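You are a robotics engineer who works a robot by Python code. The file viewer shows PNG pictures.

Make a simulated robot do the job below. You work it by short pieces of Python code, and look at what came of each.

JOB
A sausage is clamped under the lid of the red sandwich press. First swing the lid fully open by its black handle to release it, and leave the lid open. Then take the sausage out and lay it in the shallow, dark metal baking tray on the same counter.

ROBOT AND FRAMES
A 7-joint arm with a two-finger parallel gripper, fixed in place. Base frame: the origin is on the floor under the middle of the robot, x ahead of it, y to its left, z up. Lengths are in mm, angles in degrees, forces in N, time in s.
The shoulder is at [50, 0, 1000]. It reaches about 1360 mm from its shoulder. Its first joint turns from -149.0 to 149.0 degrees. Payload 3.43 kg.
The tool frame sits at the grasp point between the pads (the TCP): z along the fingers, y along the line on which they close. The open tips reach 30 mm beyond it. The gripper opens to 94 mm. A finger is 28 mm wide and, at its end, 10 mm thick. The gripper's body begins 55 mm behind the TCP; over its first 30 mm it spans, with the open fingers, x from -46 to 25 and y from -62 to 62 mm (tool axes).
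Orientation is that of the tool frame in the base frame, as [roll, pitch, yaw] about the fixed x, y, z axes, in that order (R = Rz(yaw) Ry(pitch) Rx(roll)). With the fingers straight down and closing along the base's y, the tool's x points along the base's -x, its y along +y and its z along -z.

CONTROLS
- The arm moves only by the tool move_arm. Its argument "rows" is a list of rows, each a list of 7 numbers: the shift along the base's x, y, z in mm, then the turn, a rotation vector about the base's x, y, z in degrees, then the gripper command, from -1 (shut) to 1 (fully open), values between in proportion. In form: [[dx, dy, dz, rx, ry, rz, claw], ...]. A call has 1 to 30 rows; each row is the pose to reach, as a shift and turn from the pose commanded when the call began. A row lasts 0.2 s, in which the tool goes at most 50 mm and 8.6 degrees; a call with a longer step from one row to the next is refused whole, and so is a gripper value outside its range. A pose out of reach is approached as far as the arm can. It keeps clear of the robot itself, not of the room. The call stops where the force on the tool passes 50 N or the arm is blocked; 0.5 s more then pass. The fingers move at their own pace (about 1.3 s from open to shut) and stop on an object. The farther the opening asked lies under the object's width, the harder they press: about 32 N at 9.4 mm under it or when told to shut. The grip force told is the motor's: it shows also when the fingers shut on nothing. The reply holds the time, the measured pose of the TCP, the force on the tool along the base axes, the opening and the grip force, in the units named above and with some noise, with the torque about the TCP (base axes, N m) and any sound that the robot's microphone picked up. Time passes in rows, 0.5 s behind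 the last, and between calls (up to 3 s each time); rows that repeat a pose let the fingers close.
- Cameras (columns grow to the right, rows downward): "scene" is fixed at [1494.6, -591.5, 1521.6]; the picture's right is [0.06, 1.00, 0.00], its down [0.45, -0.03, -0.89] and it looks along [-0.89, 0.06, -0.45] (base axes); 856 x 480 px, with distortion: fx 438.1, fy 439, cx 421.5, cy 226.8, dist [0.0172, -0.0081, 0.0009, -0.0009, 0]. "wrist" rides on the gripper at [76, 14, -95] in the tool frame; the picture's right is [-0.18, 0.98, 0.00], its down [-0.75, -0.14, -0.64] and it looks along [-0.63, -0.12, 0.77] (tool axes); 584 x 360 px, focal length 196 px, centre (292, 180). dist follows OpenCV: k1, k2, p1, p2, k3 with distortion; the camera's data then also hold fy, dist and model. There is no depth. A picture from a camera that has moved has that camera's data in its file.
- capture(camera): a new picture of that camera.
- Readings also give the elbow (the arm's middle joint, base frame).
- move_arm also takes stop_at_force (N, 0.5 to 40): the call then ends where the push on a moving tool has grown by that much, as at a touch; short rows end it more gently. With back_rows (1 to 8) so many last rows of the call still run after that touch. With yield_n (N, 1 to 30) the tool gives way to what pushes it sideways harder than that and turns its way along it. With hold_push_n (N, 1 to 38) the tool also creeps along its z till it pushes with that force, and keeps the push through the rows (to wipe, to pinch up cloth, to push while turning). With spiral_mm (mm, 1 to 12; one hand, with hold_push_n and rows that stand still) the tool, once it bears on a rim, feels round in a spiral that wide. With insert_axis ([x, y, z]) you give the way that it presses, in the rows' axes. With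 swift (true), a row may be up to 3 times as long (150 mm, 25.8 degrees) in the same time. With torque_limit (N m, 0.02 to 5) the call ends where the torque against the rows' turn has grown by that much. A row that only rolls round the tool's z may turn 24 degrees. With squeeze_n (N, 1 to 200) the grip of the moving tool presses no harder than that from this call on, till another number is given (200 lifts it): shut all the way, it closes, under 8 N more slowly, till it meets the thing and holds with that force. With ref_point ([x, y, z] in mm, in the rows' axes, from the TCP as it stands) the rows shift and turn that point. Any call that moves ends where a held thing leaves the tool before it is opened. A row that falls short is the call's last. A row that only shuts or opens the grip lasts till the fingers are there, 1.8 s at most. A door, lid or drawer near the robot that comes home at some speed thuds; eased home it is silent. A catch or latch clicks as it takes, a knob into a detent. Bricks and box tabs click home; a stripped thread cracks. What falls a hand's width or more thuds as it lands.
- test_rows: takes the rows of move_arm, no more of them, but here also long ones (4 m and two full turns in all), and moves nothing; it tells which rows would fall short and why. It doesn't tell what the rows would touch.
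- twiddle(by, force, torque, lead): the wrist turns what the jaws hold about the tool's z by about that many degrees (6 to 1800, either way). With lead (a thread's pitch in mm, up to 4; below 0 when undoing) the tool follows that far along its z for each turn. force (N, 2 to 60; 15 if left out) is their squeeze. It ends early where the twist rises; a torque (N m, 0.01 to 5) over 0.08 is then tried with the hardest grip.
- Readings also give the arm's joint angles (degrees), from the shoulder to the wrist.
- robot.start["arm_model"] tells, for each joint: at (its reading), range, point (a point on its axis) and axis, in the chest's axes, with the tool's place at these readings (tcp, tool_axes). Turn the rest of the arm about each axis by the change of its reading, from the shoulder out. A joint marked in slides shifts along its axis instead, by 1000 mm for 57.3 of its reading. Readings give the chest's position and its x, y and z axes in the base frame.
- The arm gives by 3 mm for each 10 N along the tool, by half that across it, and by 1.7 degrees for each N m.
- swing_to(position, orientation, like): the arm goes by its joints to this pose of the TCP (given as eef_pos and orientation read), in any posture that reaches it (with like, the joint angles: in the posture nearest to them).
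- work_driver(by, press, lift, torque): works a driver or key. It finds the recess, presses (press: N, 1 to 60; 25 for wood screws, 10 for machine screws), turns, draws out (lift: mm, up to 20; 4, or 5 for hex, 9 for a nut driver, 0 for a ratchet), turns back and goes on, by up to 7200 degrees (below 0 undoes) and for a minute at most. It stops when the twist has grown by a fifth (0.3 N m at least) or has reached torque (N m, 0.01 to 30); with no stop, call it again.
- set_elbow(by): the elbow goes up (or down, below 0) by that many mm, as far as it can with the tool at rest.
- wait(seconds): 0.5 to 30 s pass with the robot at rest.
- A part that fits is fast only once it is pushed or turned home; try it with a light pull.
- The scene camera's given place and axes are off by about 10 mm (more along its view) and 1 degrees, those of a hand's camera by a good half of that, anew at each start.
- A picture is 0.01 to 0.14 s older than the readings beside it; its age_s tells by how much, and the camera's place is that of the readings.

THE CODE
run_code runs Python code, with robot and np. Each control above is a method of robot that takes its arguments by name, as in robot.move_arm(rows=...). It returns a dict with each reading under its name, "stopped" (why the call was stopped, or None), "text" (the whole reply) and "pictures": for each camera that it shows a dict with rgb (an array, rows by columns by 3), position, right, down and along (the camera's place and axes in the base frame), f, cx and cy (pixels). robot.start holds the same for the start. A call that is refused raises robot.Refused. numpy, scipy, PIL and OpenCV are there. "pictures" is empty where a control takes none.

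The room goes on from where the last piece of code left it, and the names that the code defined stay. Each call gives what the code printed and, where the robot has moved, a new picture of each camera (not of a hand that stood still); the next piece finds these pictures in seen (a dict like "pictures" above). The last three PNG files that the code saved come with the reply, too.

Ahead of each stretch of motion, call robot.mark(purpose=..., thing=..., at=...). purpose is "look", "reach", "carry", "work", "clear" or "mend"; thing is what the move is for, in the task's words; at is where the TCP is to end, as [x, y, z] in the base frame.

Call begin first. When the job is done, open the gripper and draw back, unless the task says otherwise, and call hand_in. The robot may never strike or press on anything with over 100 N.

Request:
begin()

```text
The code runs in /workdir/runs/start0.
t: 0.0
eef_pos: [948.2, -249.6, 1138.2]
orientation: [-180.0, 0.0, -180.0]
ft_force: [0.6, -1.0, 0.0]
ft_torque: [0.0, 0.02, 0.02]
opening: 94.3
gripper_force: 0.1
joint angles: [15.6, 109.9, 12.4, 15.8, 0.0, -109.9, -15.5]
elbow: [856.4, -223.8, 1301.2]
chest position: [-0.8, 0.3, 999.7]
chest axes: [[1.0, 0.0, 0.0], [0.0, 1.0, 0.0], [0.0, 0.0, 1.0]]
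at 0 s; pictures: scene, wrist
```

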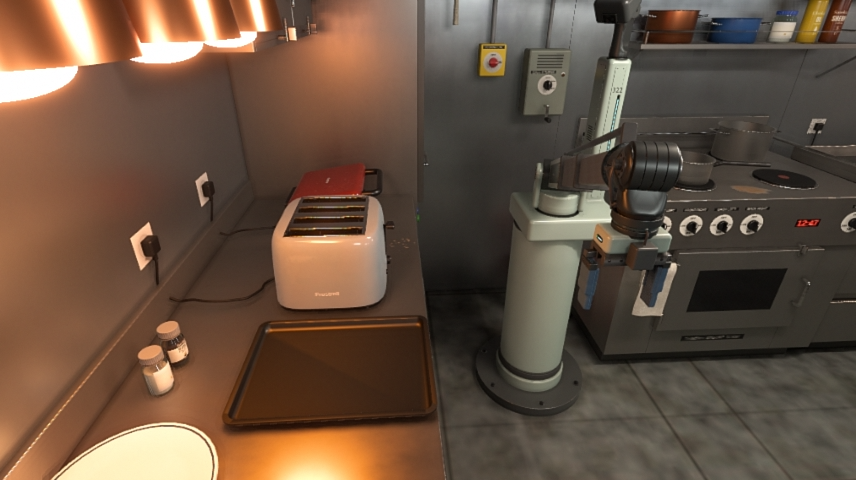

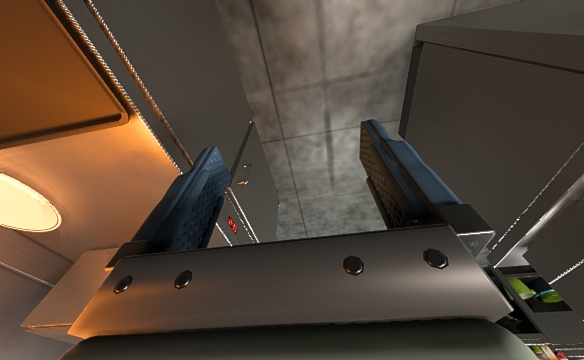

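```python
import numpy as np, cv2, json
from PIL import Image
s=robot.start
print(s.keys())
for k,v in s['pictures'].items():
    print(k,{a:b for a,b in v.items() if a!='rgb'})
print(s['arm_model'])
im=s['pictures']['scene']['rgb']
Image.fromarray(im).save('scene0.png')
Image.fromarray(im[140:260,260:440]).resize((1440,960),Image.BICUBIC).save('c1.png')
Image.fromarray(im).resize((1712,960),Image.BICUBIC).save('c2.png')
print(s['text'])
```

```text
dict_keys(['stopped', 'text', 't', 'eef_pos', 'orientation', 'ft_force', 'ft_torque', 'opening', 'gripper_force', 'joint angles', 'elbow', 'chest position', 'chest axes', 'pictures', 'arm_model'])
scene {'position': array([1494.6, -591.5, 1521.6]), 'right': array([0.0636, 0.998 , 0.    ]), 'down': array([ 0.4473, -0.0285, -0.8939]), 'along': array([-0.8921,  0.0569, -0.4482]), 'f': 438.1, 'cx': 421.5, 'cy': 226.8, 'fy': 439.0, 'dist': array([ 0.0172, -0.0081,  0.0009, -0.0009,  0.    ]), 'model': 'radial', 'age_s': 0.106}
wrist {'position': array([ 873.5, -235.6, 1233.2]), 'right': array([0.1846, 0.9828, 0.0018]), 'down': array([ 0.7527, -0.1426,  0.6428]), 'along': array([ 0.632 , -0.1173, -0.766 ]), 'f': 195.7, 'cx': 292.0, 'cy': 180.0, 'age_s': 0.049}
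{'at': [15.56, 109.88, 12.43, 15.75, 0.0, -109.87, -15.55], 'range': [[-147.0, 147.0], [38.0, 138.0], [0.0, 19.0], [0.0, 19.0], [-164.0, 164.0], [-115.0, 115.0], [-172.0, 172.0]], 'point': [[50.0, 0.0, -130.0], [50.0, 0.0, 0.0], [590.9, -150.6, 203.0], [858.1, -225.1, 303.3], [858.1, -225.1, 303.3], [948.7, -250.3, 337.3], [948.7, -250.3, 272.3]], 'axis': [[0.0, 0.0, -1.0], [-0.2683, -0.9633, 0.0], [0.9059, -0.2523, 0.34], [0.9059, -0.2523, 0.34], [0.9059, -0.2523, 0.34], [-0.2683, -0.9633, 0.0], [0.0001, -0.0001, -1.0]], 'slides': [False, False, True, True, False, False, False], 'tcp': [948.7, -250.3, 137.3], 'tool_axes': [[-1.0, 0.0003, -0.0001], [0.0003, 1.0, -0.0001], [0.0001, -0.0001, -1.0]]}
t: 0.0
eef_pos: [948.2, -249.6, 1138.2]
orientation: [-180.0, 0.0, -180.0]
ft_force: [0.6, -1.0, 0.0]
ft_torque: [0.0, 0.02, 0.02]
opening: 94.3
gripper_force: 0.1
joint angles: [15.6, 109.9, 12.4, 15.8, 0.0, -109.9, -15.5]
elbow: [856.4, -223.8, 1301.2]
chest position: [-0.8, 0.3, 999.7]
chest axes: [[1.0, 0.0, 0.0], [0.0, 1.0, 0.0], [0.0, 0.0, 1.0]]
at 0 s; pictures: scene0.png, c1.png, c2.png
```

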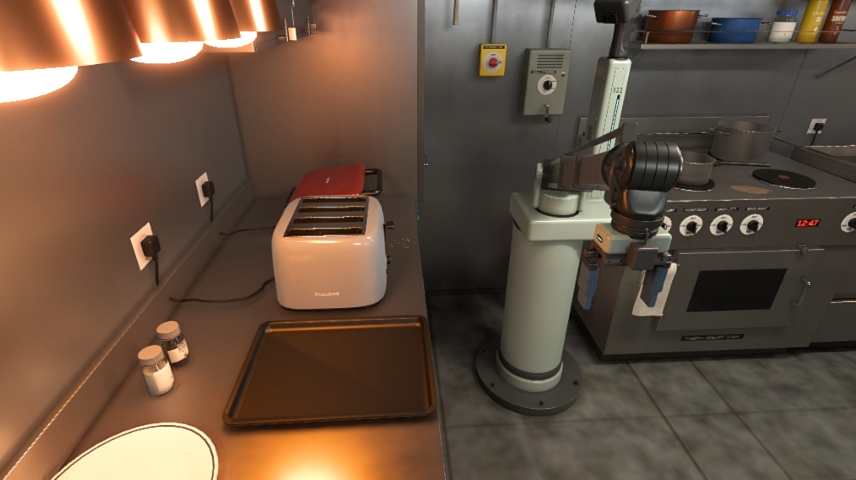

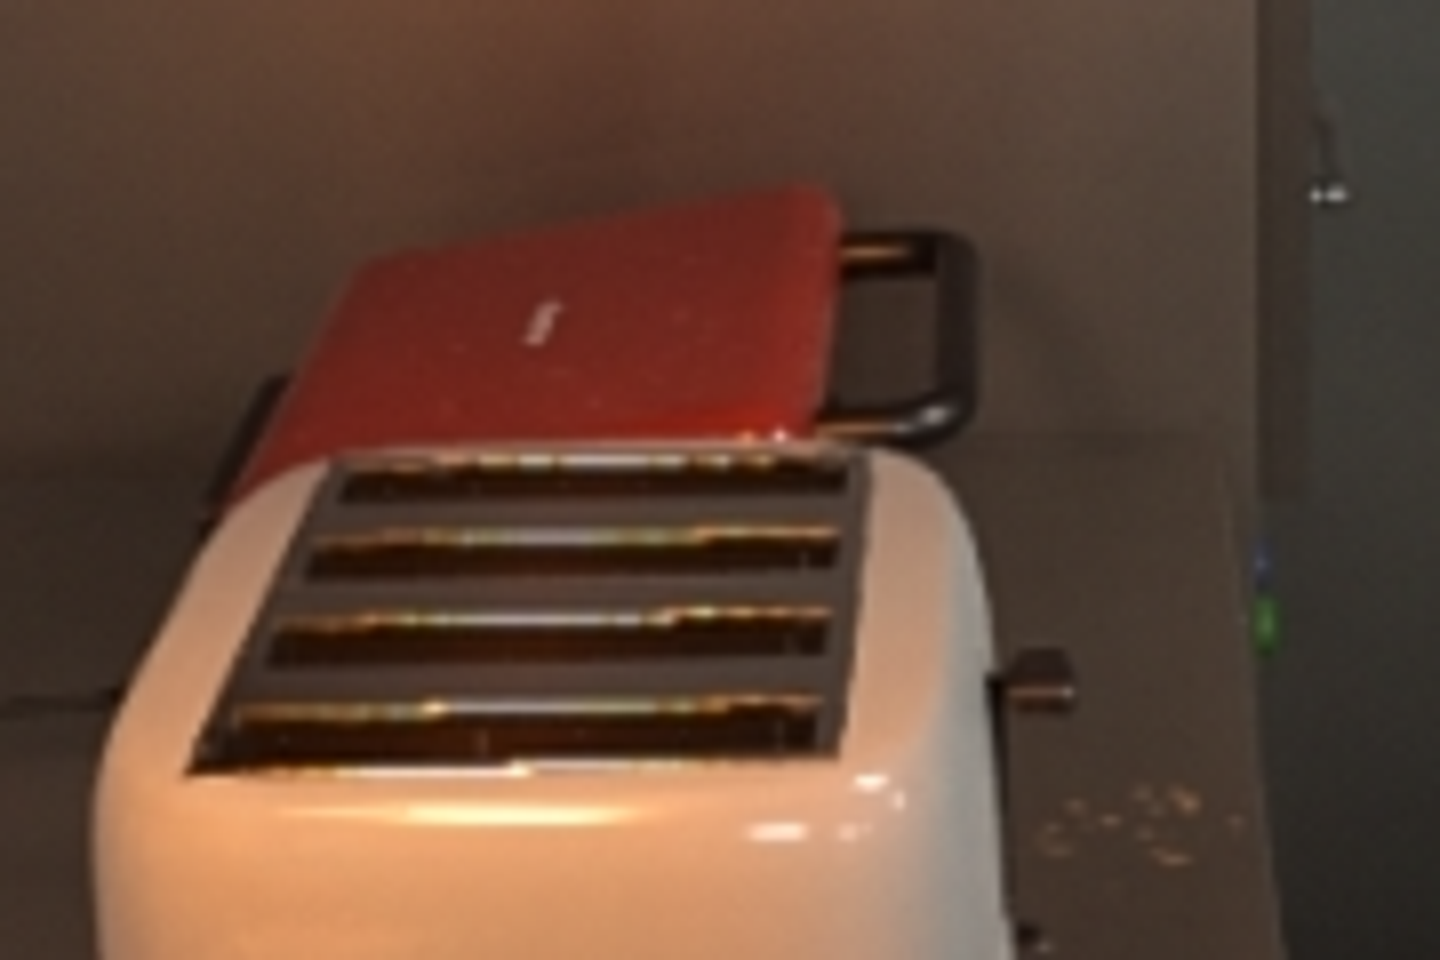

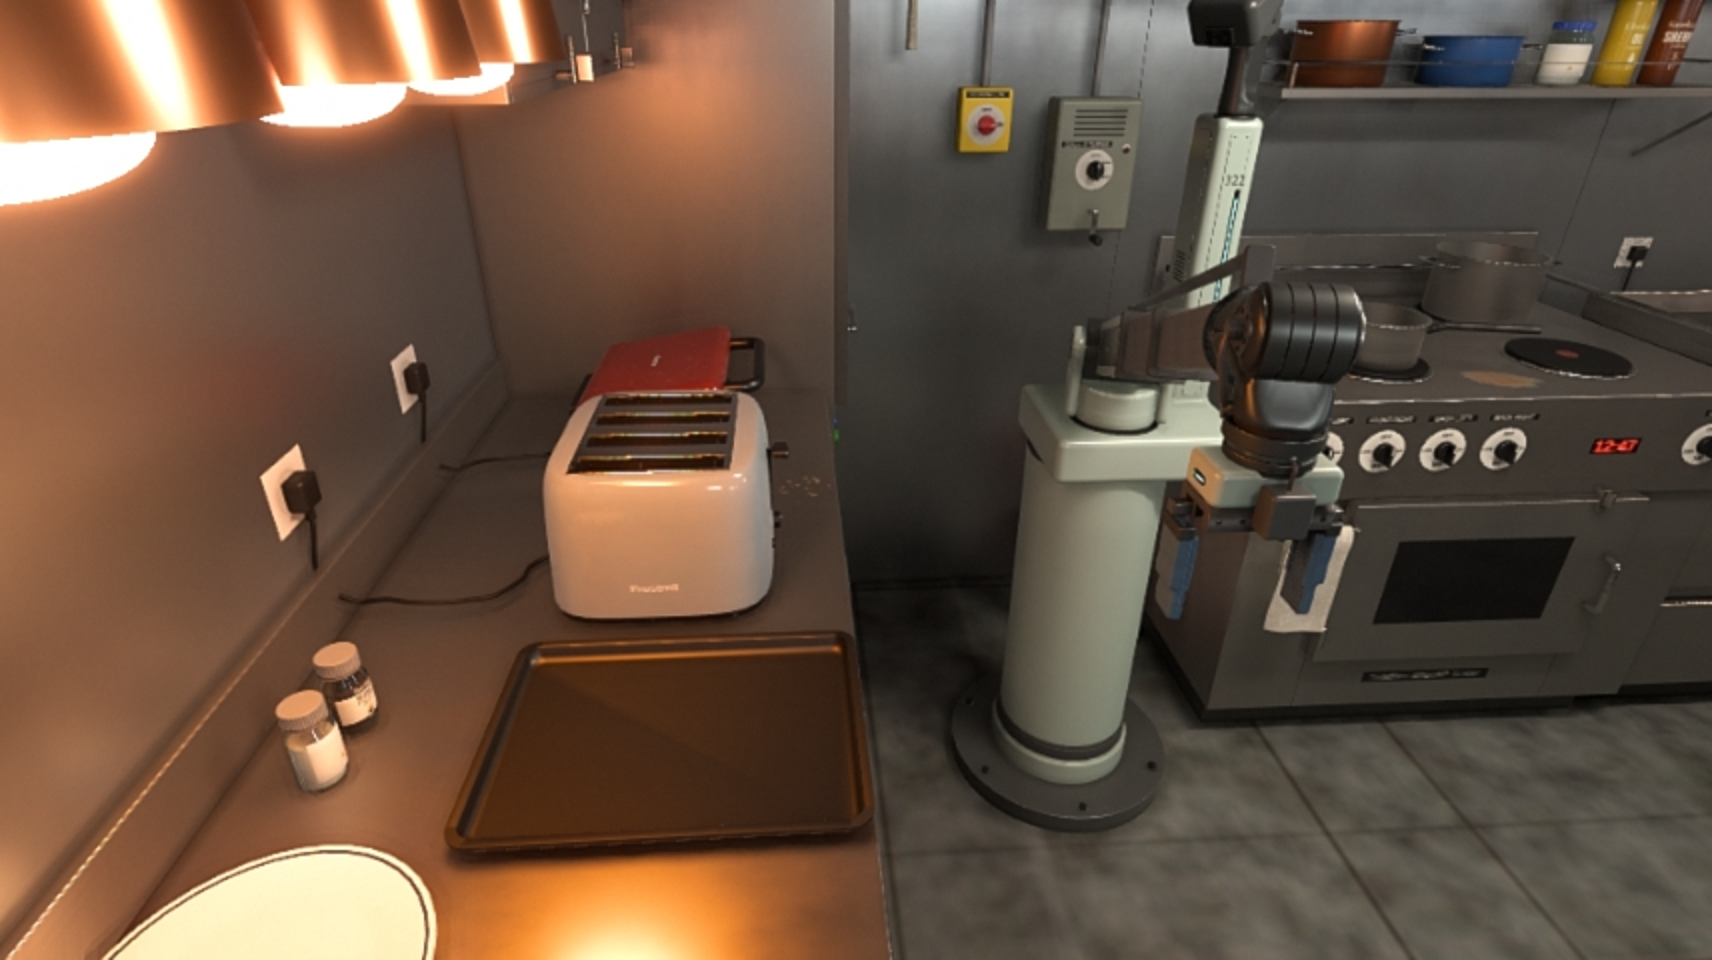

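```python
from scipy.spatial.transform import Rotation as Rot
def ray(c,u,v):
    fy=c.get('fy',c['f'])
    if 'dist' in c and c['dist'] is not None:
        K=np.array([[c['f'],0,c['cx']],[0,fy,c['cy']],[0,0,1.]])
        p=cv2.undistortPoints(np.array([[[u,v]]],float),K,np.array(c['dist']))[0,0]
    else: p=[(u-c['cx'])/c['f'],(v-c['cy'])/fy]
    d=np.array(c['along'])+p[0]*np.array(c['right'])+p[1]*np.array(c['down'])
    return np.array(c['position'],float),d/np.linalg.norm(d)
def onz(c,u,v,z):
    o,d=ray(c,u,v); return o+d*(z-o[2])/d[2]
def onax(c,u,v,ax,val):
    o,d=ray(c,u,v); return o+d*(val-o[ax])/d[ax]
def tri(obs):
    A=np.zeros((3,3));b=np.zeros(3);rs=[]
    for c,u,v in obs:
        o,d=ray(c,u,v);M=np.eye(3)-np.outer(d,d);A+=M;b+=M@o;rs.append((o,M))
    p=np.linalg.solve(A,b)
    return p,[float(np.linalg.norm(M@(p-o))) for o,M in rs]
def proj(c,P):
    P=np.atleast_2d(np.array(P,float))-c['position']
    X=P@np.array([c['right'],c['down'],c['along']]).T
    x=X[:,0]/X[:,2];y=X[:,1]/X[:,2]
    if 'dist' in c and c['dist'] is not None:
        k1,k2,p1,p2,k3=c['dist'];r2=x*x+y*y;g=1+k1*r2+k2*r2**2+k3*r2**3
        x,y=x*g+2*p1*x*y+p2*(r2+2*x*x),y*g+p1*(r2+2*y*y)+2*p2*x*y
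    return np.c_[x*c['f']+c['cx'],y*c.get('fy',c['f'])+c['cy']]
def crop(im,x0,y0,x1,y1,k,name,gain=1.0,grid=10):
    a=np.clip((im[y0:y1,x0:x1].astype(float)/255)**(1/gain)*255,0,255).astype(np.uint8)
    a=cv2.resize(a,None,fx=k,fy=k,interpolation=cv2.INTER_CUBIC)
    if grid:
        for x in range((x0+grid-1)//grid*grid,x1,grid):
            X=int((x-x0+0.5)*k);cv2.line(a,(X,0),(X,8),(255,255,0),1);cv2.putText(a,str(x),(X-12,20),0,0.4,(255,255,0),1)
        for y in range((y0+grid-1)//grid*grid,y1,grid):
            Y=int((y-y0+0.5)*k);cv2.line(a,(0,Y),(8,Y),(255,255,0),1);cv2.putText(a,str(y),(10,Y+4),0,0.4,(255,255,0),1)
    Image.fromarray(a).save(name)
np.set_printoptions(precision=1,suppress=True)
S0=s['pictures']['scene'];W0=s['pictures']['wrist']
crop(W0['rgb'],0,0,292,360,3,'c1.png',1.3,20)
crop(S0['rgb'],200,290,460,440,6,'c2.png',1.3,10)
print(tri([(S0,434,412),(W0,128,120)]))
for z in (850,900,950):
    print(z,[onz(S0,u,v,z) for u,v in [(434,412),(224,424),(262,322),(426,316),(415,195),(445,478),(255,198),(280,306),(382,304)]])
    print([onz(W0,u,v,z) for u,v in [(128,120),(60,0),(240,245),(0,148)]])
print(proj(S0,[[0,0,0],[948.2,-249.6,1138.2-30],[50,0,1000]]))
```

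```text
(array([ 960.8, -539.2,  901.1]), [4.9143210532056845, 4.914321053205897])
850 [array([ 922.1, -531.6,  850. ]), array([ 922.4, -910.5,  850. ]), array([ 637.1, -917.3,  850. ]), array([ 640.5, -526. ,  850. ]), array([-126.3, -514.1,  850. ]), array([1049.2, -525.4,  850. ]), array([ -135.2, -1141.9,   850. ]), array([ 576.7, -888.7,  850. ]), array([ 585.4, -633.6,  850. ])]
[array([ 971.4, -592. ,  850. ]), array([ 794.8, -560.1,  850. ]), array([1450.7, -530.7,  850. ]), array([ 975.9, -919.9,  850. ])]
900 [array([ 964.7, -536.1,  900. ]), array([ 965. , -886.8,  900. ]), array([ 701. , -893.1,  900. ]), array([ 704.1, -530.9,  900. ]), array([  -5.6, -519.9,  900. ]), array([1082.4, -530.3,  900. ]), array([  -13.9, -1100.9,   900. ]), array([ 645. , -866.6,  900. ]), array([ 653.1, -630.5,  900. ])]
[array([ 958.7, -545.5,  900. ]), array([ 805.1, -517.8,  900. ]), array([1375.4, -492.2,  900. ]), array([ 962.5, -830.6,  900. ])]
950 [array([1007.3, -540.5,  950. ]), array([1007.6, -863. ,  950. ]), array([ 764.8, -868.8,  950. ]), array([ 767.7, -535.8,  950. ]), array([ 115. , -525.7,  950. ]), array([1115.6, -535.2,  950. ]), array([  107.4, -1059.9,   950. ]), array([ 713.4, -844.5,  950. ]), array([ 720.8, -627.3,  950. ])]
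[array([ 945.9, -499. ,  950. ]), array([ 815.3, -475.4,  950. ]), array([1300.1, -453.7,  950. ]), array([ 949.2, -741.3,  950. ])]
[[527.6 371.8]
 [616.  300.3]
 [561.9 171.3]]
at 0 s; pictures: c1.png, c2.png
```

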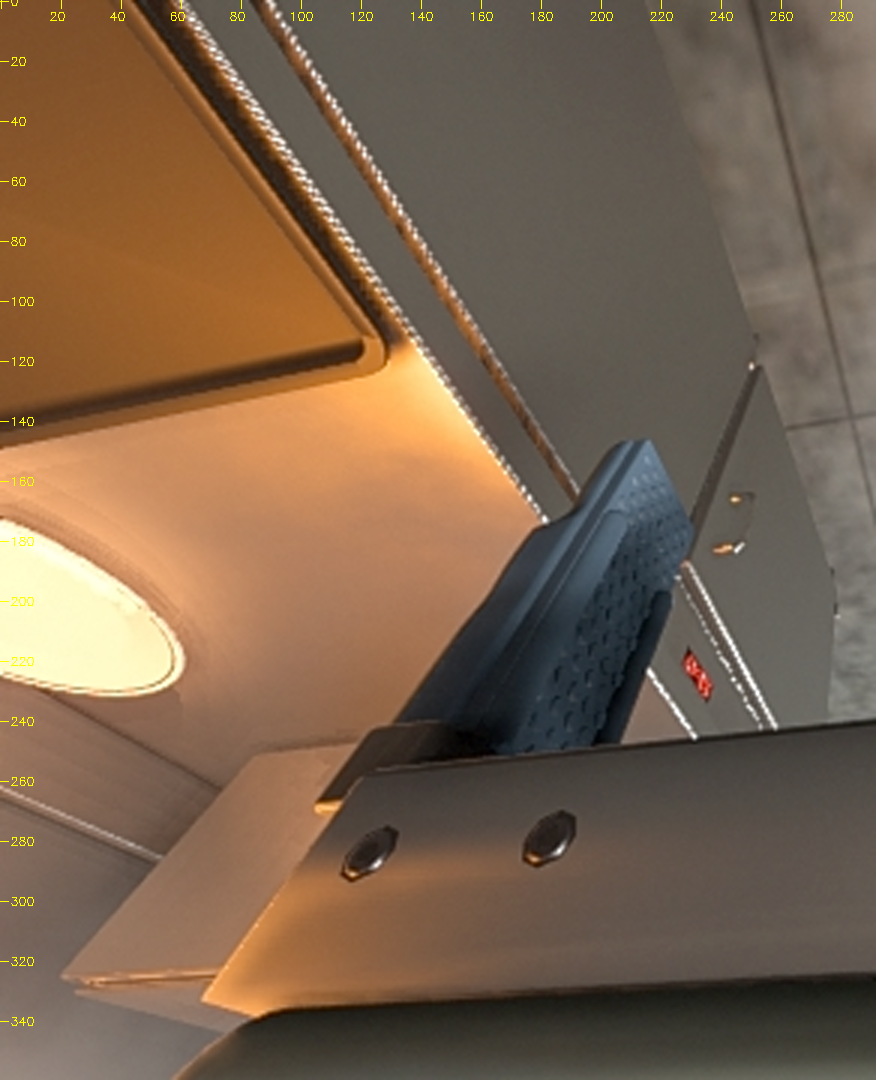

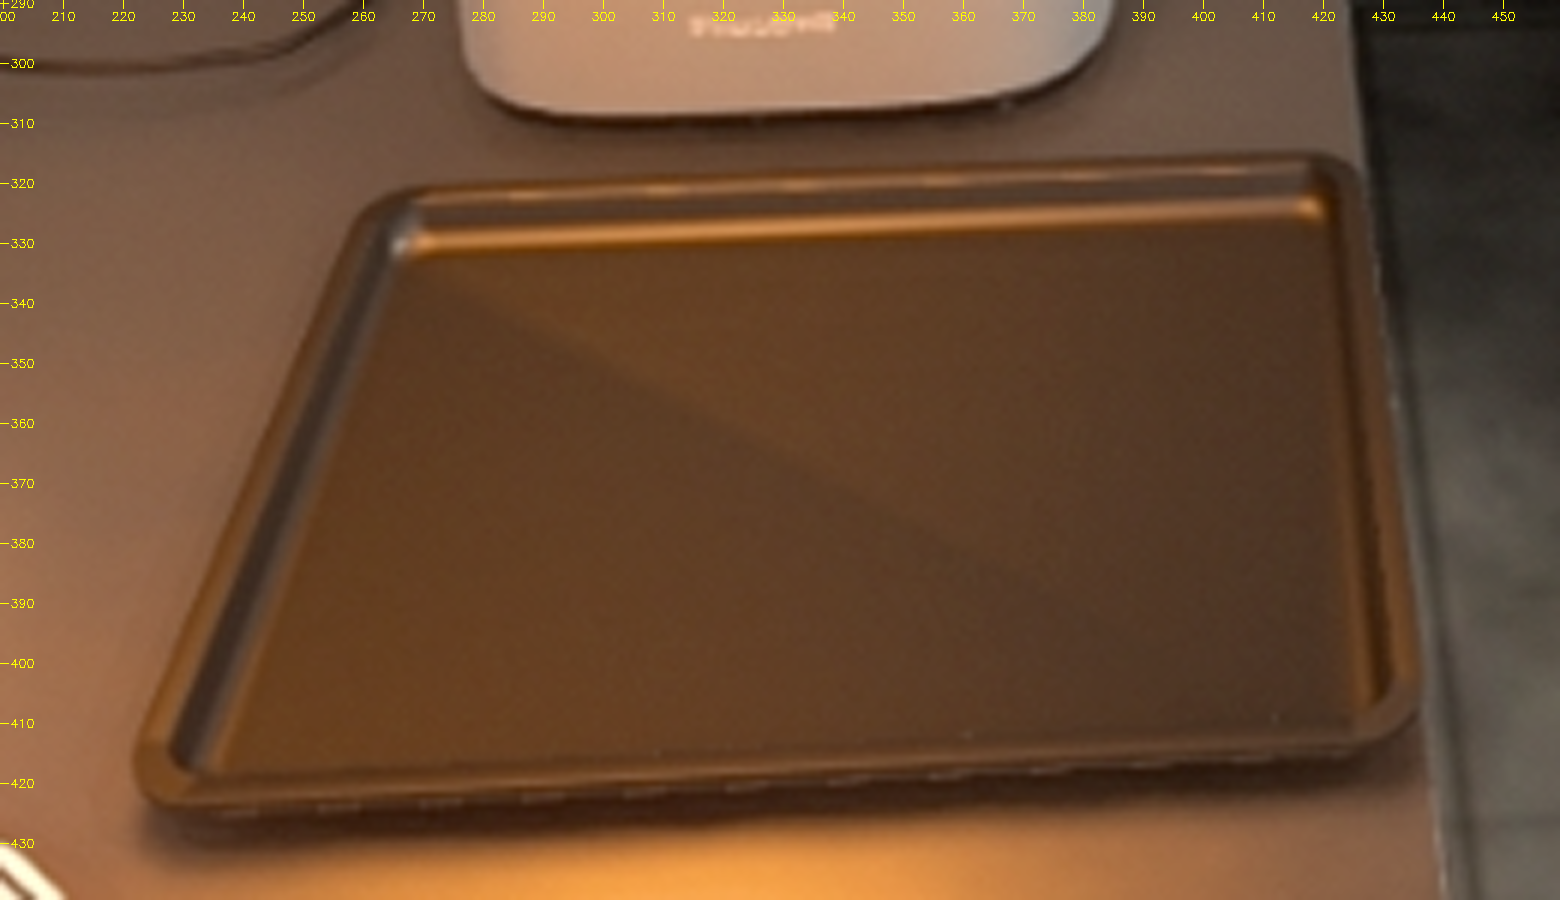

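```python
ims=[robot.capture(camera='scene')['pictures']['scene']['rgb'].astype(float) for i in range(6)]
Sav=np.mean(ims,0).astype(np.uint8)
crop(Sav,170,0,440,130,6,'c1.png',1.5,10)
crop(Sav,270,145,430,245,10,'c2.png',1.6,10)
for z in (960,980,1000,1020,1040):
    print(z,[onz(S0,u,v,z) for u,v in [(379.5,171),(379,192),(364,164),(305,172),(361,194),(294,187),(287,203)]])
for z in (1060,1080,1100):
    print(z,[onz(S0,u,v,z) for u,v in [(283,236),(365,234),(368,197),(301,197)]])
```

```text
960 [array([-108.4, -650.4,  960. ]), array([ 105. , -647.5,  960. ]), array([-196., -714.,  960.]), array([-114.4, -932.4,  960. ]), array([ 119. , -707.4,  960. ]), array([  40.1, -943.7,  960. ]), array([ 179.9, -938.8,  960. ])]
980 [array([ -51.3, -648.3,  980. ]), array([ 154.5, -645.5,  980. ]), array([-135.7, -709.7,  980. ]), array([ -57.1, -920.3,  980. ]), array([ 168. , -703.2,  980. ]), array([  91.9, -931.2,  980. ]), array([ 226.7, -926.5,  980. ])]
1000 [array([   5.8, -646.2, 1000. ]), array([ 203.9, -643.5, 1000. ]), array([ -75.5, -705.3, 1000. ]), array([   0.2, -908.1, 1000. ]), array([ 217. , -699.1, 1000. ]), array([ 143.7, -918.7, 1000. ]), array([ 273.6, -914.1, 1000. ])]
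1020 [array([  62.9, -644.1, 1020. ]), array([ 253.4, -641.5, 1020. ]), array([ -15.3, -700.9, 1020. ]), array([  57.5, -896. , 1020. ]), array([ 266., -695., 1020.]), array([ 195.5, -906.1, 1020. ]), array([ 320.4, -901.7, 1020. ])]
1040 [array([ 120., -642., 1040.]), array([ 302.9, -639.5, 1040. ]), array([  44.9, -696.6, 1040. ]), array([ 114.8, -883.9, 1040. ]), array([ 314.9, -690.9, 1040. ]), array([ 247.3, -893.6, 1040. ]), array([ 367.2, -889.4, 1040. ])]
1060 [array([ 601.8, -847. , 1060. ]), array([ 604. , -663.5, 1060. ]), array([ 386.6, -666.5, 1060. ]), array([ 375.1, -847.7, 1060. ])]
1080 [array([ 640.5, -835.9, 1080. ]), array([ 642.6, -660.4, 1080. ]), array([ 434.6, -663.3, 1080. ]), array([ 423.6, -836.6, 1080. ])]
1100 [array([ 679.2, -824.9, 1100. ]), array([ 681.2, -657.3, 1100. ]), array([ 482.6, -660. , 1100. ]), array([ 472.1, -825.5, 1100. ])]
at 0 s; pictures: c1.png, c2.png
```

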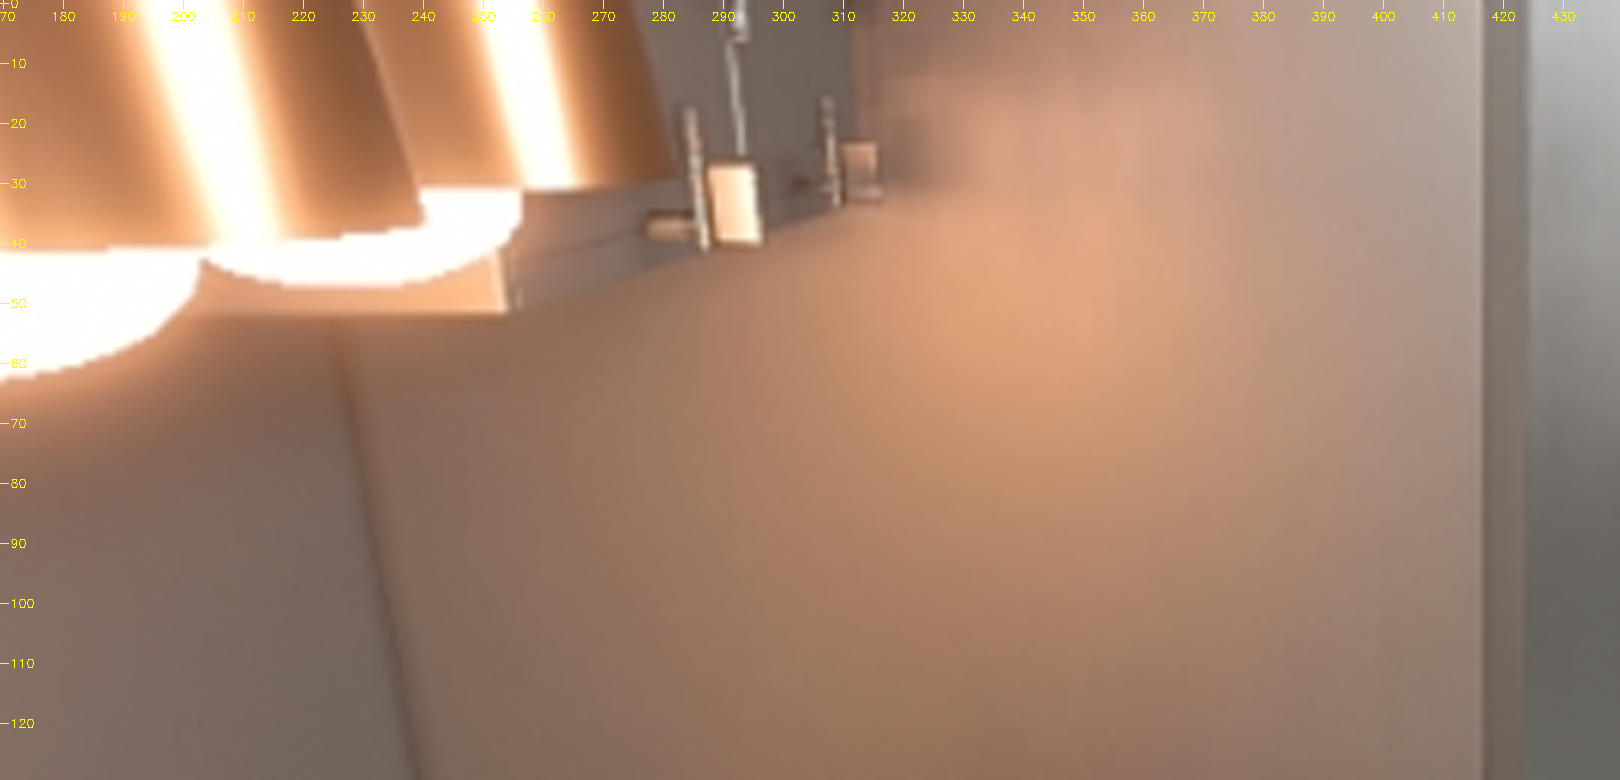

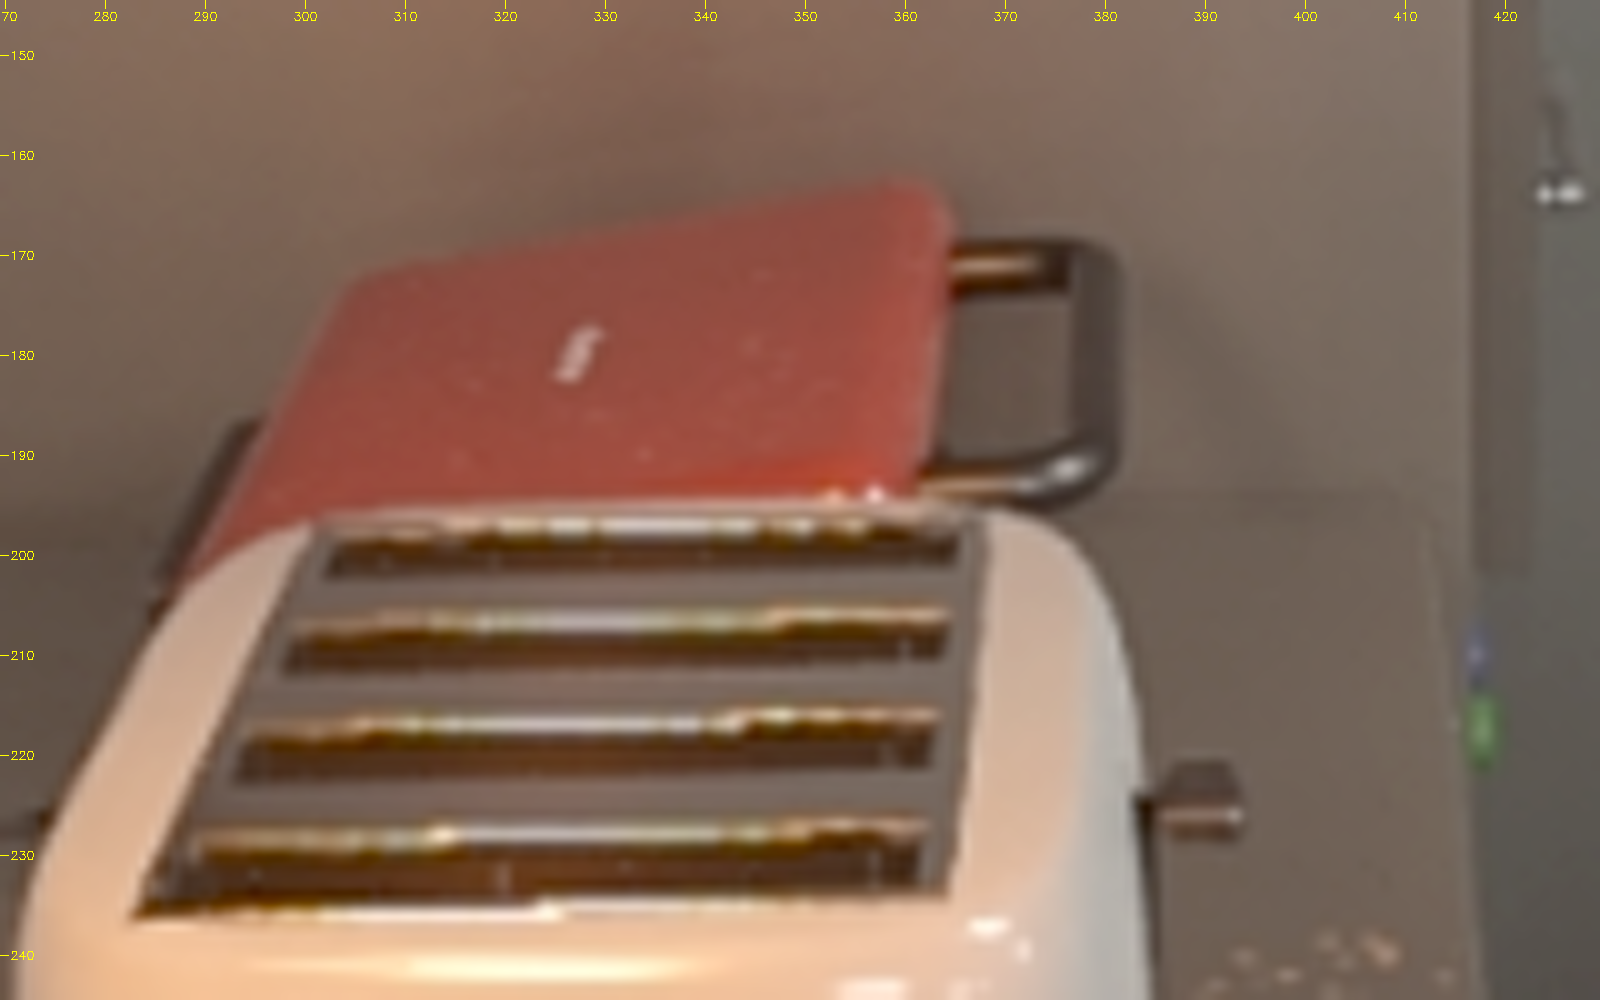

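```python
from scipy.spatial.transform import Slerp
from scipy.interpolate import CubicSpline
R0=Rot.from_matrix(np.array([[-1,0,0],[0,1,0],[0,0,-1.]]))
def Rt(down,yaw=0):  # fingers point to -y, 'down' degrees under level
    return Rot.from_euler('z',yaw,degrees=True)*Rot.from_euler('x',-(90-down),degrees=True)*R0
def claw(mm): return float(np.clip(-1+2*mm/94.,-1,1))
cmd={'p':np.array([948.5,-250.,1137.8]),'R':R0,'g':1.0}
def rows_of(poses):
    return [[*map(float,(np.array(p)-cmd['p'])),*map(float,(R*cmd['R'].inv()).as_rotvec(degrees=True)),float(g)] for p,R,g in poses]
def path(way,vmax=44,wmax=7.5,ramp=3):
    # way: list of (p,R,g) after the current pose; smooth curve, eased ends
    P=np.array([cmd['p']]+[w[0] for w in way],float);Rs=Rot.concatenate([cmd['R']]+[w[1] for w in way]);G=[cmd['g']]+[w[2] for w in way]
    d=[max(np.linalg.norm(P[i+1]-P[i])/vmax,np.degrees((Rs[i+1]*Rs[i].inv()).magnitude())/wmax,1e-3) for i in range(len(way))]
    t=np.r_[0,np.cumsum(d)];cs=CubicSpline(t,P,bc_type='natural');sl=Slerp(t,Rs)
    tt=np.linspace(0,t[-1],600);pp=cs(tt);rr=sl(tt)
    c=np.maximum(np.linalg.norm(np.diff(pp,axis=0),axis=1)/vmax,np.degrees((rr[1:]*rr[:-1].inv()).magnitude())/wmax);c=np.r_[0,np.cumsum(c+1e-9)]
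    n=1
    while True:
        k=np.arange(n);v=np.minimum(1,np.minimum((k+1)/(ramp+0.5),(n-k)/(ramp+0.5)))
        if v.sum()>=c[-1]:break
        n+=1
    u=np.minimum(np.interp(np.cumsum(v)/v.sum()*c[-1],c,tt),t[-1])
    return [(cs(x),sl(x),np.interp(x,t,G)) for x in u]
log=[]
def go(poses,**kw):
    r=robot.move_arm(rows=rows_of(poses),**kw)
    if r['stopped'] is None and not kw.get('yield_n') and not kw.get('hold_push_n'):
        cmd.update(p=np.array(poses[-1][0],float),R=poses[-1][1],g=poses[-1][2])
    else:
        cmd.update(p=np.array(r['eef_pos'],float),R=Rot.from_euler('xyz',r['orientation'],degrees=True),g=poses[-1][2])
    log.append(r);print(r['text']);return r
print(onax(S0,316,32,0,-20),onax(S0,254,51,1,-835))
ps=path([([560,-410,1150],Rt(68),claw(70)),([195,-545,1130],Rt(45),claw(44))])
print(len(ps));print(np.array(rows_of(ps)))
print(robot.test_rows(rows=rows_of(ps))['text'])
```

```text
[ -20.  -824.1 1449.4] [ 638.4 -835.  1450. ]
21
[[ -11.6   -4.9    0.6   -0.7    0.     0.     1. ]
 [ -34.7  -14.7    1.9   -2.     0.     0.     1. ]
 [ -69.3  -29.3    3.7   -3.9    0.     0.     0.9]
 [-109.8  -46.3    5.7   -6.2    0.     0.     0.9]
 [-150.3  -63.3    7.6   -8.5    0.     0.     0.8]
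 [-190.9  -80.2    9.3  -10.8    0.     0.     0.7]
 [-231.5  -97.    10.7  -13.1    0.     0.     0.7]
 [-272.2 -113.6   11.7  -15.4    0.     0.     0.6]
 [-312.9 -130.1   12.3  -17.7    0.     0.     0.6]
 [-353.8 -146.4   12.5  -20.     0.     0.     0.5]
 [-394.7 -162.4   12.1  -22.4    0.     0.     0.5]
 [-435.7 -178.2   11.2  -25.     0.     0.     0.4]
 [-476.8 -193.8    9.8  -27.6    0.     0.     0.4]
 [-517.9 -209.2    7.9  -30.2    0.     0.     0.3]
 [-559.1 -224.5    5.7  -32.8    0.     0.     0.2]
 [-600.3 -239.6    3.2  -35.4    0.     0.     0.2]
 [-641.5 -254.6    0.4  -38.     0.     0.     0.1]
 [-682.8 -269.5   -2.5  -40.6    0.     0.     0. ]
 [-718.1 -282.3   -5.1  -42.8    0.     0.    -0. ]
 [-741.7 -290.8   -6.9  -44.3    0.     0.    -0. ]
 [-753.5 -295.    -7.8  -45.     0.     0.    -0.1]]
would fall short: row 7, 8, 9, 10, 11, 12, 13, 14, 15, 16, 17, 18, 19, 20, 21 (row 7: the arm would meet the robot's body; short by 30.0 mm and 2.0 degrees; another posture of the arm reaches the last pose)
at 0 s; pictures: scene, wrist
```

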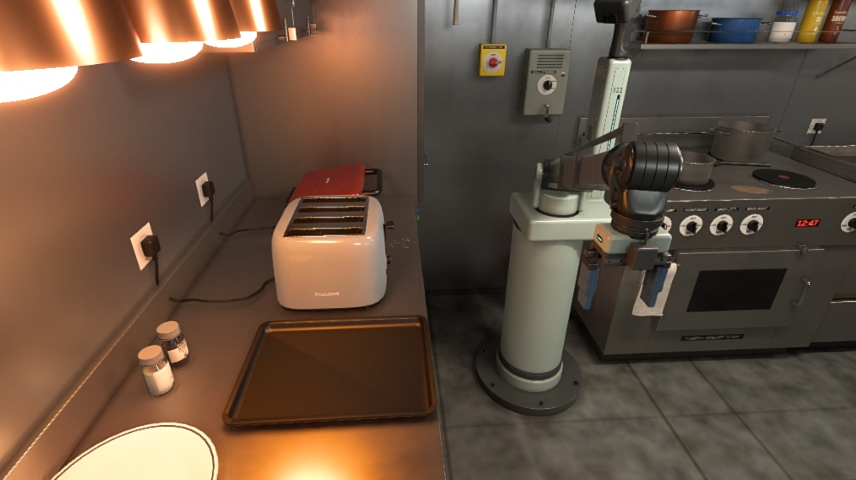

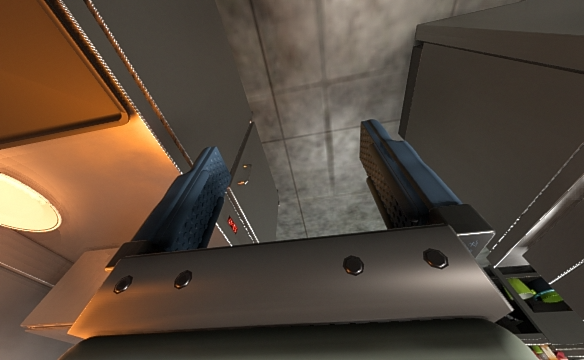

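```python
am=s['arm_model']
from scipy.optimize import least_squares
def fk(q,full=False):
    T=np.eye(4);pts=[]
    for i in range(7):
        a=np.array(am['axis'][i]);a=a/np.linalg.norm(a);p=np.array(am['point'][i]);dq=q[i]-am['at'][i];M=np.eye(4)
        if am['slides'][i]: M[:3,3]=a*dq*1000/57.3
        else:
            Rm=Rot.from_rotvec(a*np.radians(dq)).as_matrix();M[:3,:3]=Rm;M[:3,3]=p-Rm@p
        T=T@M;pts.append((T@np.r_[p,1])[:3]+[0,0,1000])
    p=(T@np.r_[am['tcp'],1])[:3]+[0,0,1000];R=Rot.from_matrix(T[:3,:3]@np.array(am['tool_axes']).T)
    return (p,R,pts) if full else (p,R)
def ik(p,R,q0=None):
    q0=np.array(am['at'] if q0 is None else q0,float)
    def f(q):
        a,b=fk(q);return np.r_[a-p,(b*R.inv()).as_rotvec()*500,(q[2]-q[3])*0.1]
    return least_squares(f,q0).x
def show(ps):
    q=None
    for i,(p,R,g) in enumerate(ps):
        q=ik(p,R,q);print(i+1,np.array(p),q)
show(ps)
def T(ps): return robot.test_rows(rows=rows_of(ps))['text']
for w in ([([620,-400,1080],Rt(68),0),([195,-560,1100],Rt(45),0)],
          [([620,-430,1120],Rt(50),0),([195,-560,1100],Rt(45),0)],
          [([620,-430,1060],Rt(50),0),([300,-540,1080],Rt(45),0),([195,-590,1070],Rt(45),0)],
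          ):
    print(T(path(w)))
```

```text
1 [ 936.9 -254.9 1138.4] [  15.9  110.2   13.8   13.8   -0.7 -110.   -16.1]
2 [ 913.8 -264.7 1139.7] [  16.6  110.6   13.3   13.3   -2.  -110.1  -17.3]
3 [ 879.2 -279.3 1141.5] [  17.8  111.4   12.5   12.5   -4.  -110.1  -19.2]
4 [ 838.7 -296.3 1143.5] [  19.2  112.3   11.5   11.5   -6.3 -110.1  -21.5]
5 [ 798.2 -313.3 1145.4] [  20.8  113.2   10.6   10.6   -8.5 -110.   -23.9]
6 [ 757.6 -330.2 1147.1] [  22.5  114.2    9.7    9.7  -10.6 -109.7  -26.4]
7 [ 717.  -347.  1148.5] [  24.3  115.1    8.8    8.8  -12.7 -109.2  -29.1]
8 [ 676.3 -363.6 1149.5] [  26.4  116.1    8.     8.   -14.6 -108.5  -31.9]
9 [ 635.6 -380.1 1150.1] [  28.6  117.1    7.1    7.1  -16.3 -107.7  -34.9]
10 [ 594.7 -396.4 1150.3] [  31.   118.     6.3    6.3  -17.8 -106.6  -37.9]
11 [ 553.8 -412.4 1149.9] [  33.7  118.9    5.5    5.5  -19.2 -105.2  -41. ]
12 [ 512.8 -428.2 1149. ] [  36.6  119.8    4.7    4.7  -20.4 -103.4  -44.3]
13 [ 471.7 -443.8 1147.6] [  39.8  120.6    3.9    3.9  -21.3 -101.3  -47.6]
14 [ 430.6 -459.2 1145.7] [ 43.3 121.4   3.2   3.2 -21.7 -98.9 -51. ]
15 [ 389.4 -474.5 1143.5] [ 47.2 122.    2.5   2.5 -21.7 -96.2 -54.5]
16 [ 348.2 -489.6 1141. ] [ 51.4 122.5   1.9   1.9 -21.2 -93.2 -58.2]
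17 [ 307.  -504.6 1138.2] [ 56.  122.8   1.3   1.3 -20.1 -89.8 -62. ]
18 [ 265.7 -519.5 1135.3] [ 61.  122.8   0.8   0.8 -18.4 -86.2 -65.9]
19 [ 230.4 -532.3 1132.7] [ 65.5 122.7   0.5   0.5 -16.5 -82.9 -69.4]
20 [ 206.8 -540.8 1130.9] [ 68.6 122.5   0.3   0.3 -14.9 -80.6 -71.9]
21 [ 195. -545. 1130.] [ 70.2 122.3   0.2   0.2 -14.1 -79.4 -73.1]
would fall short: row 22 (row 22: joint 3, 4 at its end (1 is at the shoulder); short by 12.0 mm and 1.0 degrees; no clear posture reaches the last pose from here; it does with the tool turned by [0.0, 11.0, -11.0] degrees about the base axes)
would fall short: row 22 (row 22: joint 3, 4 at its end (1 is at the shoulder); short by 12.0 mm and 0.0 degrees; no clear posture reaches the last pose from here; it does with the tool turned by [0.0, 11.0, -11.0] degrees about the base axes)
every row is in reach
at 0 s; pictures: scene, wrist
```

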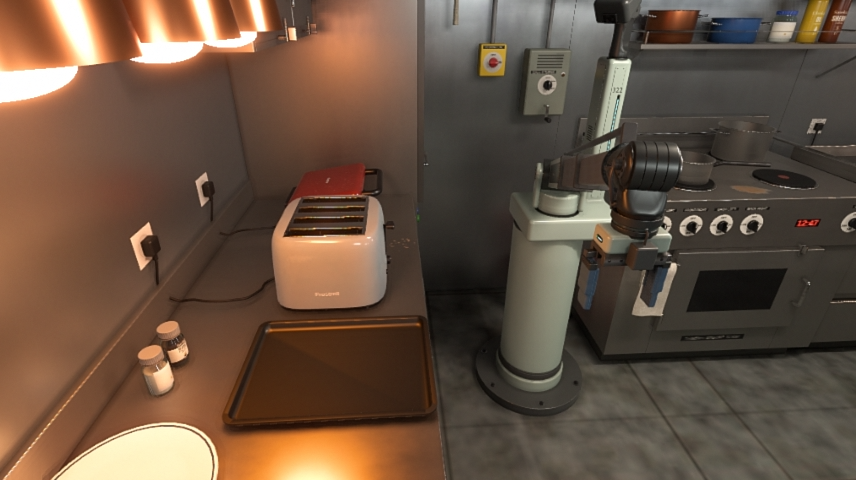

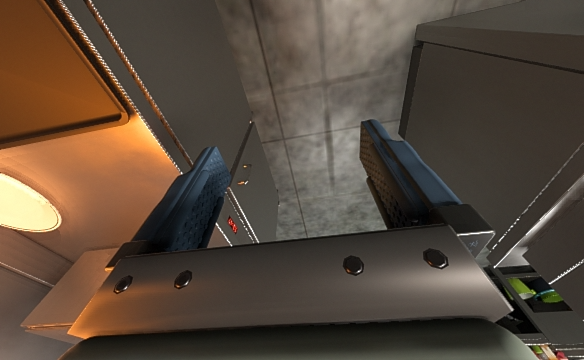

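```python
ps=path([([620,-430,1110],Rt(56),claw(70)),([195,-572,1102],Rt(46),claw(44))])
t=T(ps);print(t)
if t.startswith('every'):
    robot.mark(purpose='reach',thing='black handle of the sandwich press',at=[195,-572,1102])
    r=go(ps)
```

```text
every row is in reach
t: 4.9
eef_pos: [195.8, -571.8, 1103.0]
orientation: [-135.8, 0.1, -179.9]
ft_force: [0.8, 0.0, 0.3]
ft_torque: [0.02, 0.0, -0.02]
opening: 47.5
gripper_force: 0.1
joint angles: [71.4, 118.3, 0.1, 0.9, -13.1, -76.0, -73.3]
elbow: [164.6, -348.0, 1195.3]
joints allow a turn about the tool's z of: [240.0, -100.0]
chest position: [-0.8, 0.3, 999.7]
chest axes: [[1.0, 0.0, 0.0], [0.0, 1.0, 0.0], [0.0, 0.0, 1.0]]
at 5 s; pictures: scene, wrist
```

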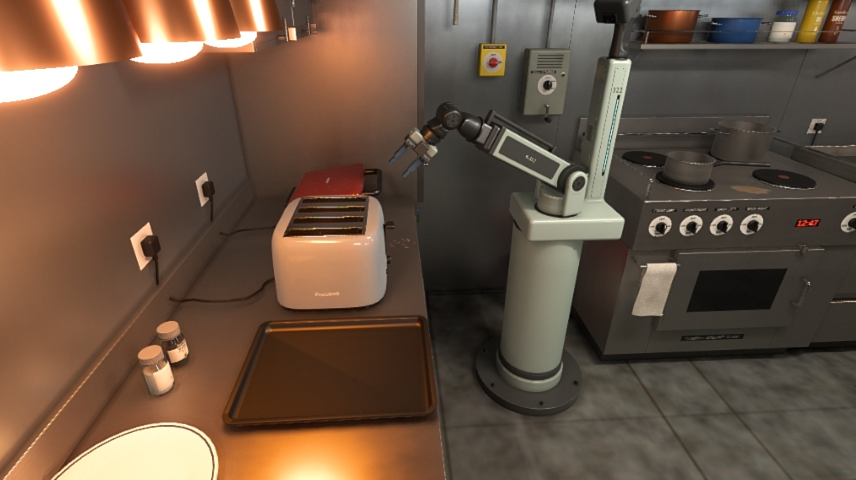

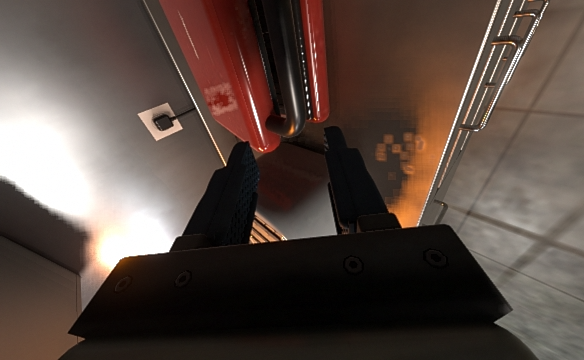

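```python
def avg(cam,n=5):
    cs=[robot.capture(camera=cam)['pictures'][cam] for i in range(n)]
    c=dict(cs[-1]);c['rgb']=np.mean([x['rgb'].astype(float) for x in cs],0).astype(np.uint8)
    for k in('position','right','down','along'):c[k]=np.mean([x[k] for x in cs],0)
    return c
S1=avg('scene');W1=avg('wrist')
crop(S1['rgb'],340,90,500,210,10,'c1.png',1.5,10)
crop(W1['rgb'],140,0,420,240,5,'c2.png',2.0,10)
def tool(p,R,v): return np.array(p)+R.apply(v)
p1=np.array(r['eef_pos']);R1=Rot.from_euler('xyz',r['orientation'],degrees=True)
for v in ([0,-28,30],[0,28,30],[-14,-24,30],[-14,24,30],[0,0,-200]):
    print(v,proj(S1,tool(p1,R1,v)),proj(W1,tool(p1,R1,v)))
for v in ([14,-23.7,30],[14,23.7,30],[7,-23.7,30],[7,23.7,30]):print(v,proj(W1,tool(p1,R1,v)))
print(proj(S1,[[50,0,1000]]),W1['position'])
```

```text
[0, -28, 30] [[387.7 160.1]] [[255.3 157.1]]
[0, 28, 30] [[401. 172.]] [[328.8 145.3]]
[-14, -24, 30] [[388.6 162.4]] [[265.3 170.7]]
[-14, 24, 30] [[400.2 172.6]] [[324.8 161.7]]
[0, 0, -200] [[447.3 111.3]] [[ 297.2 -648.2]]
[14, -23.7, 30] [[255.2 140.1]]
[14, 23.7, 30] [[321.2 128.8]]
[7, -23.7, 30] [[258.  148.4]]
[7, 23.7, 30] [[322.1 137.8]]
[[561.9 171.3]] [ 119.4 -494.2 1161.4]
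at 5 s; pictures: c1.png, c2.png
```

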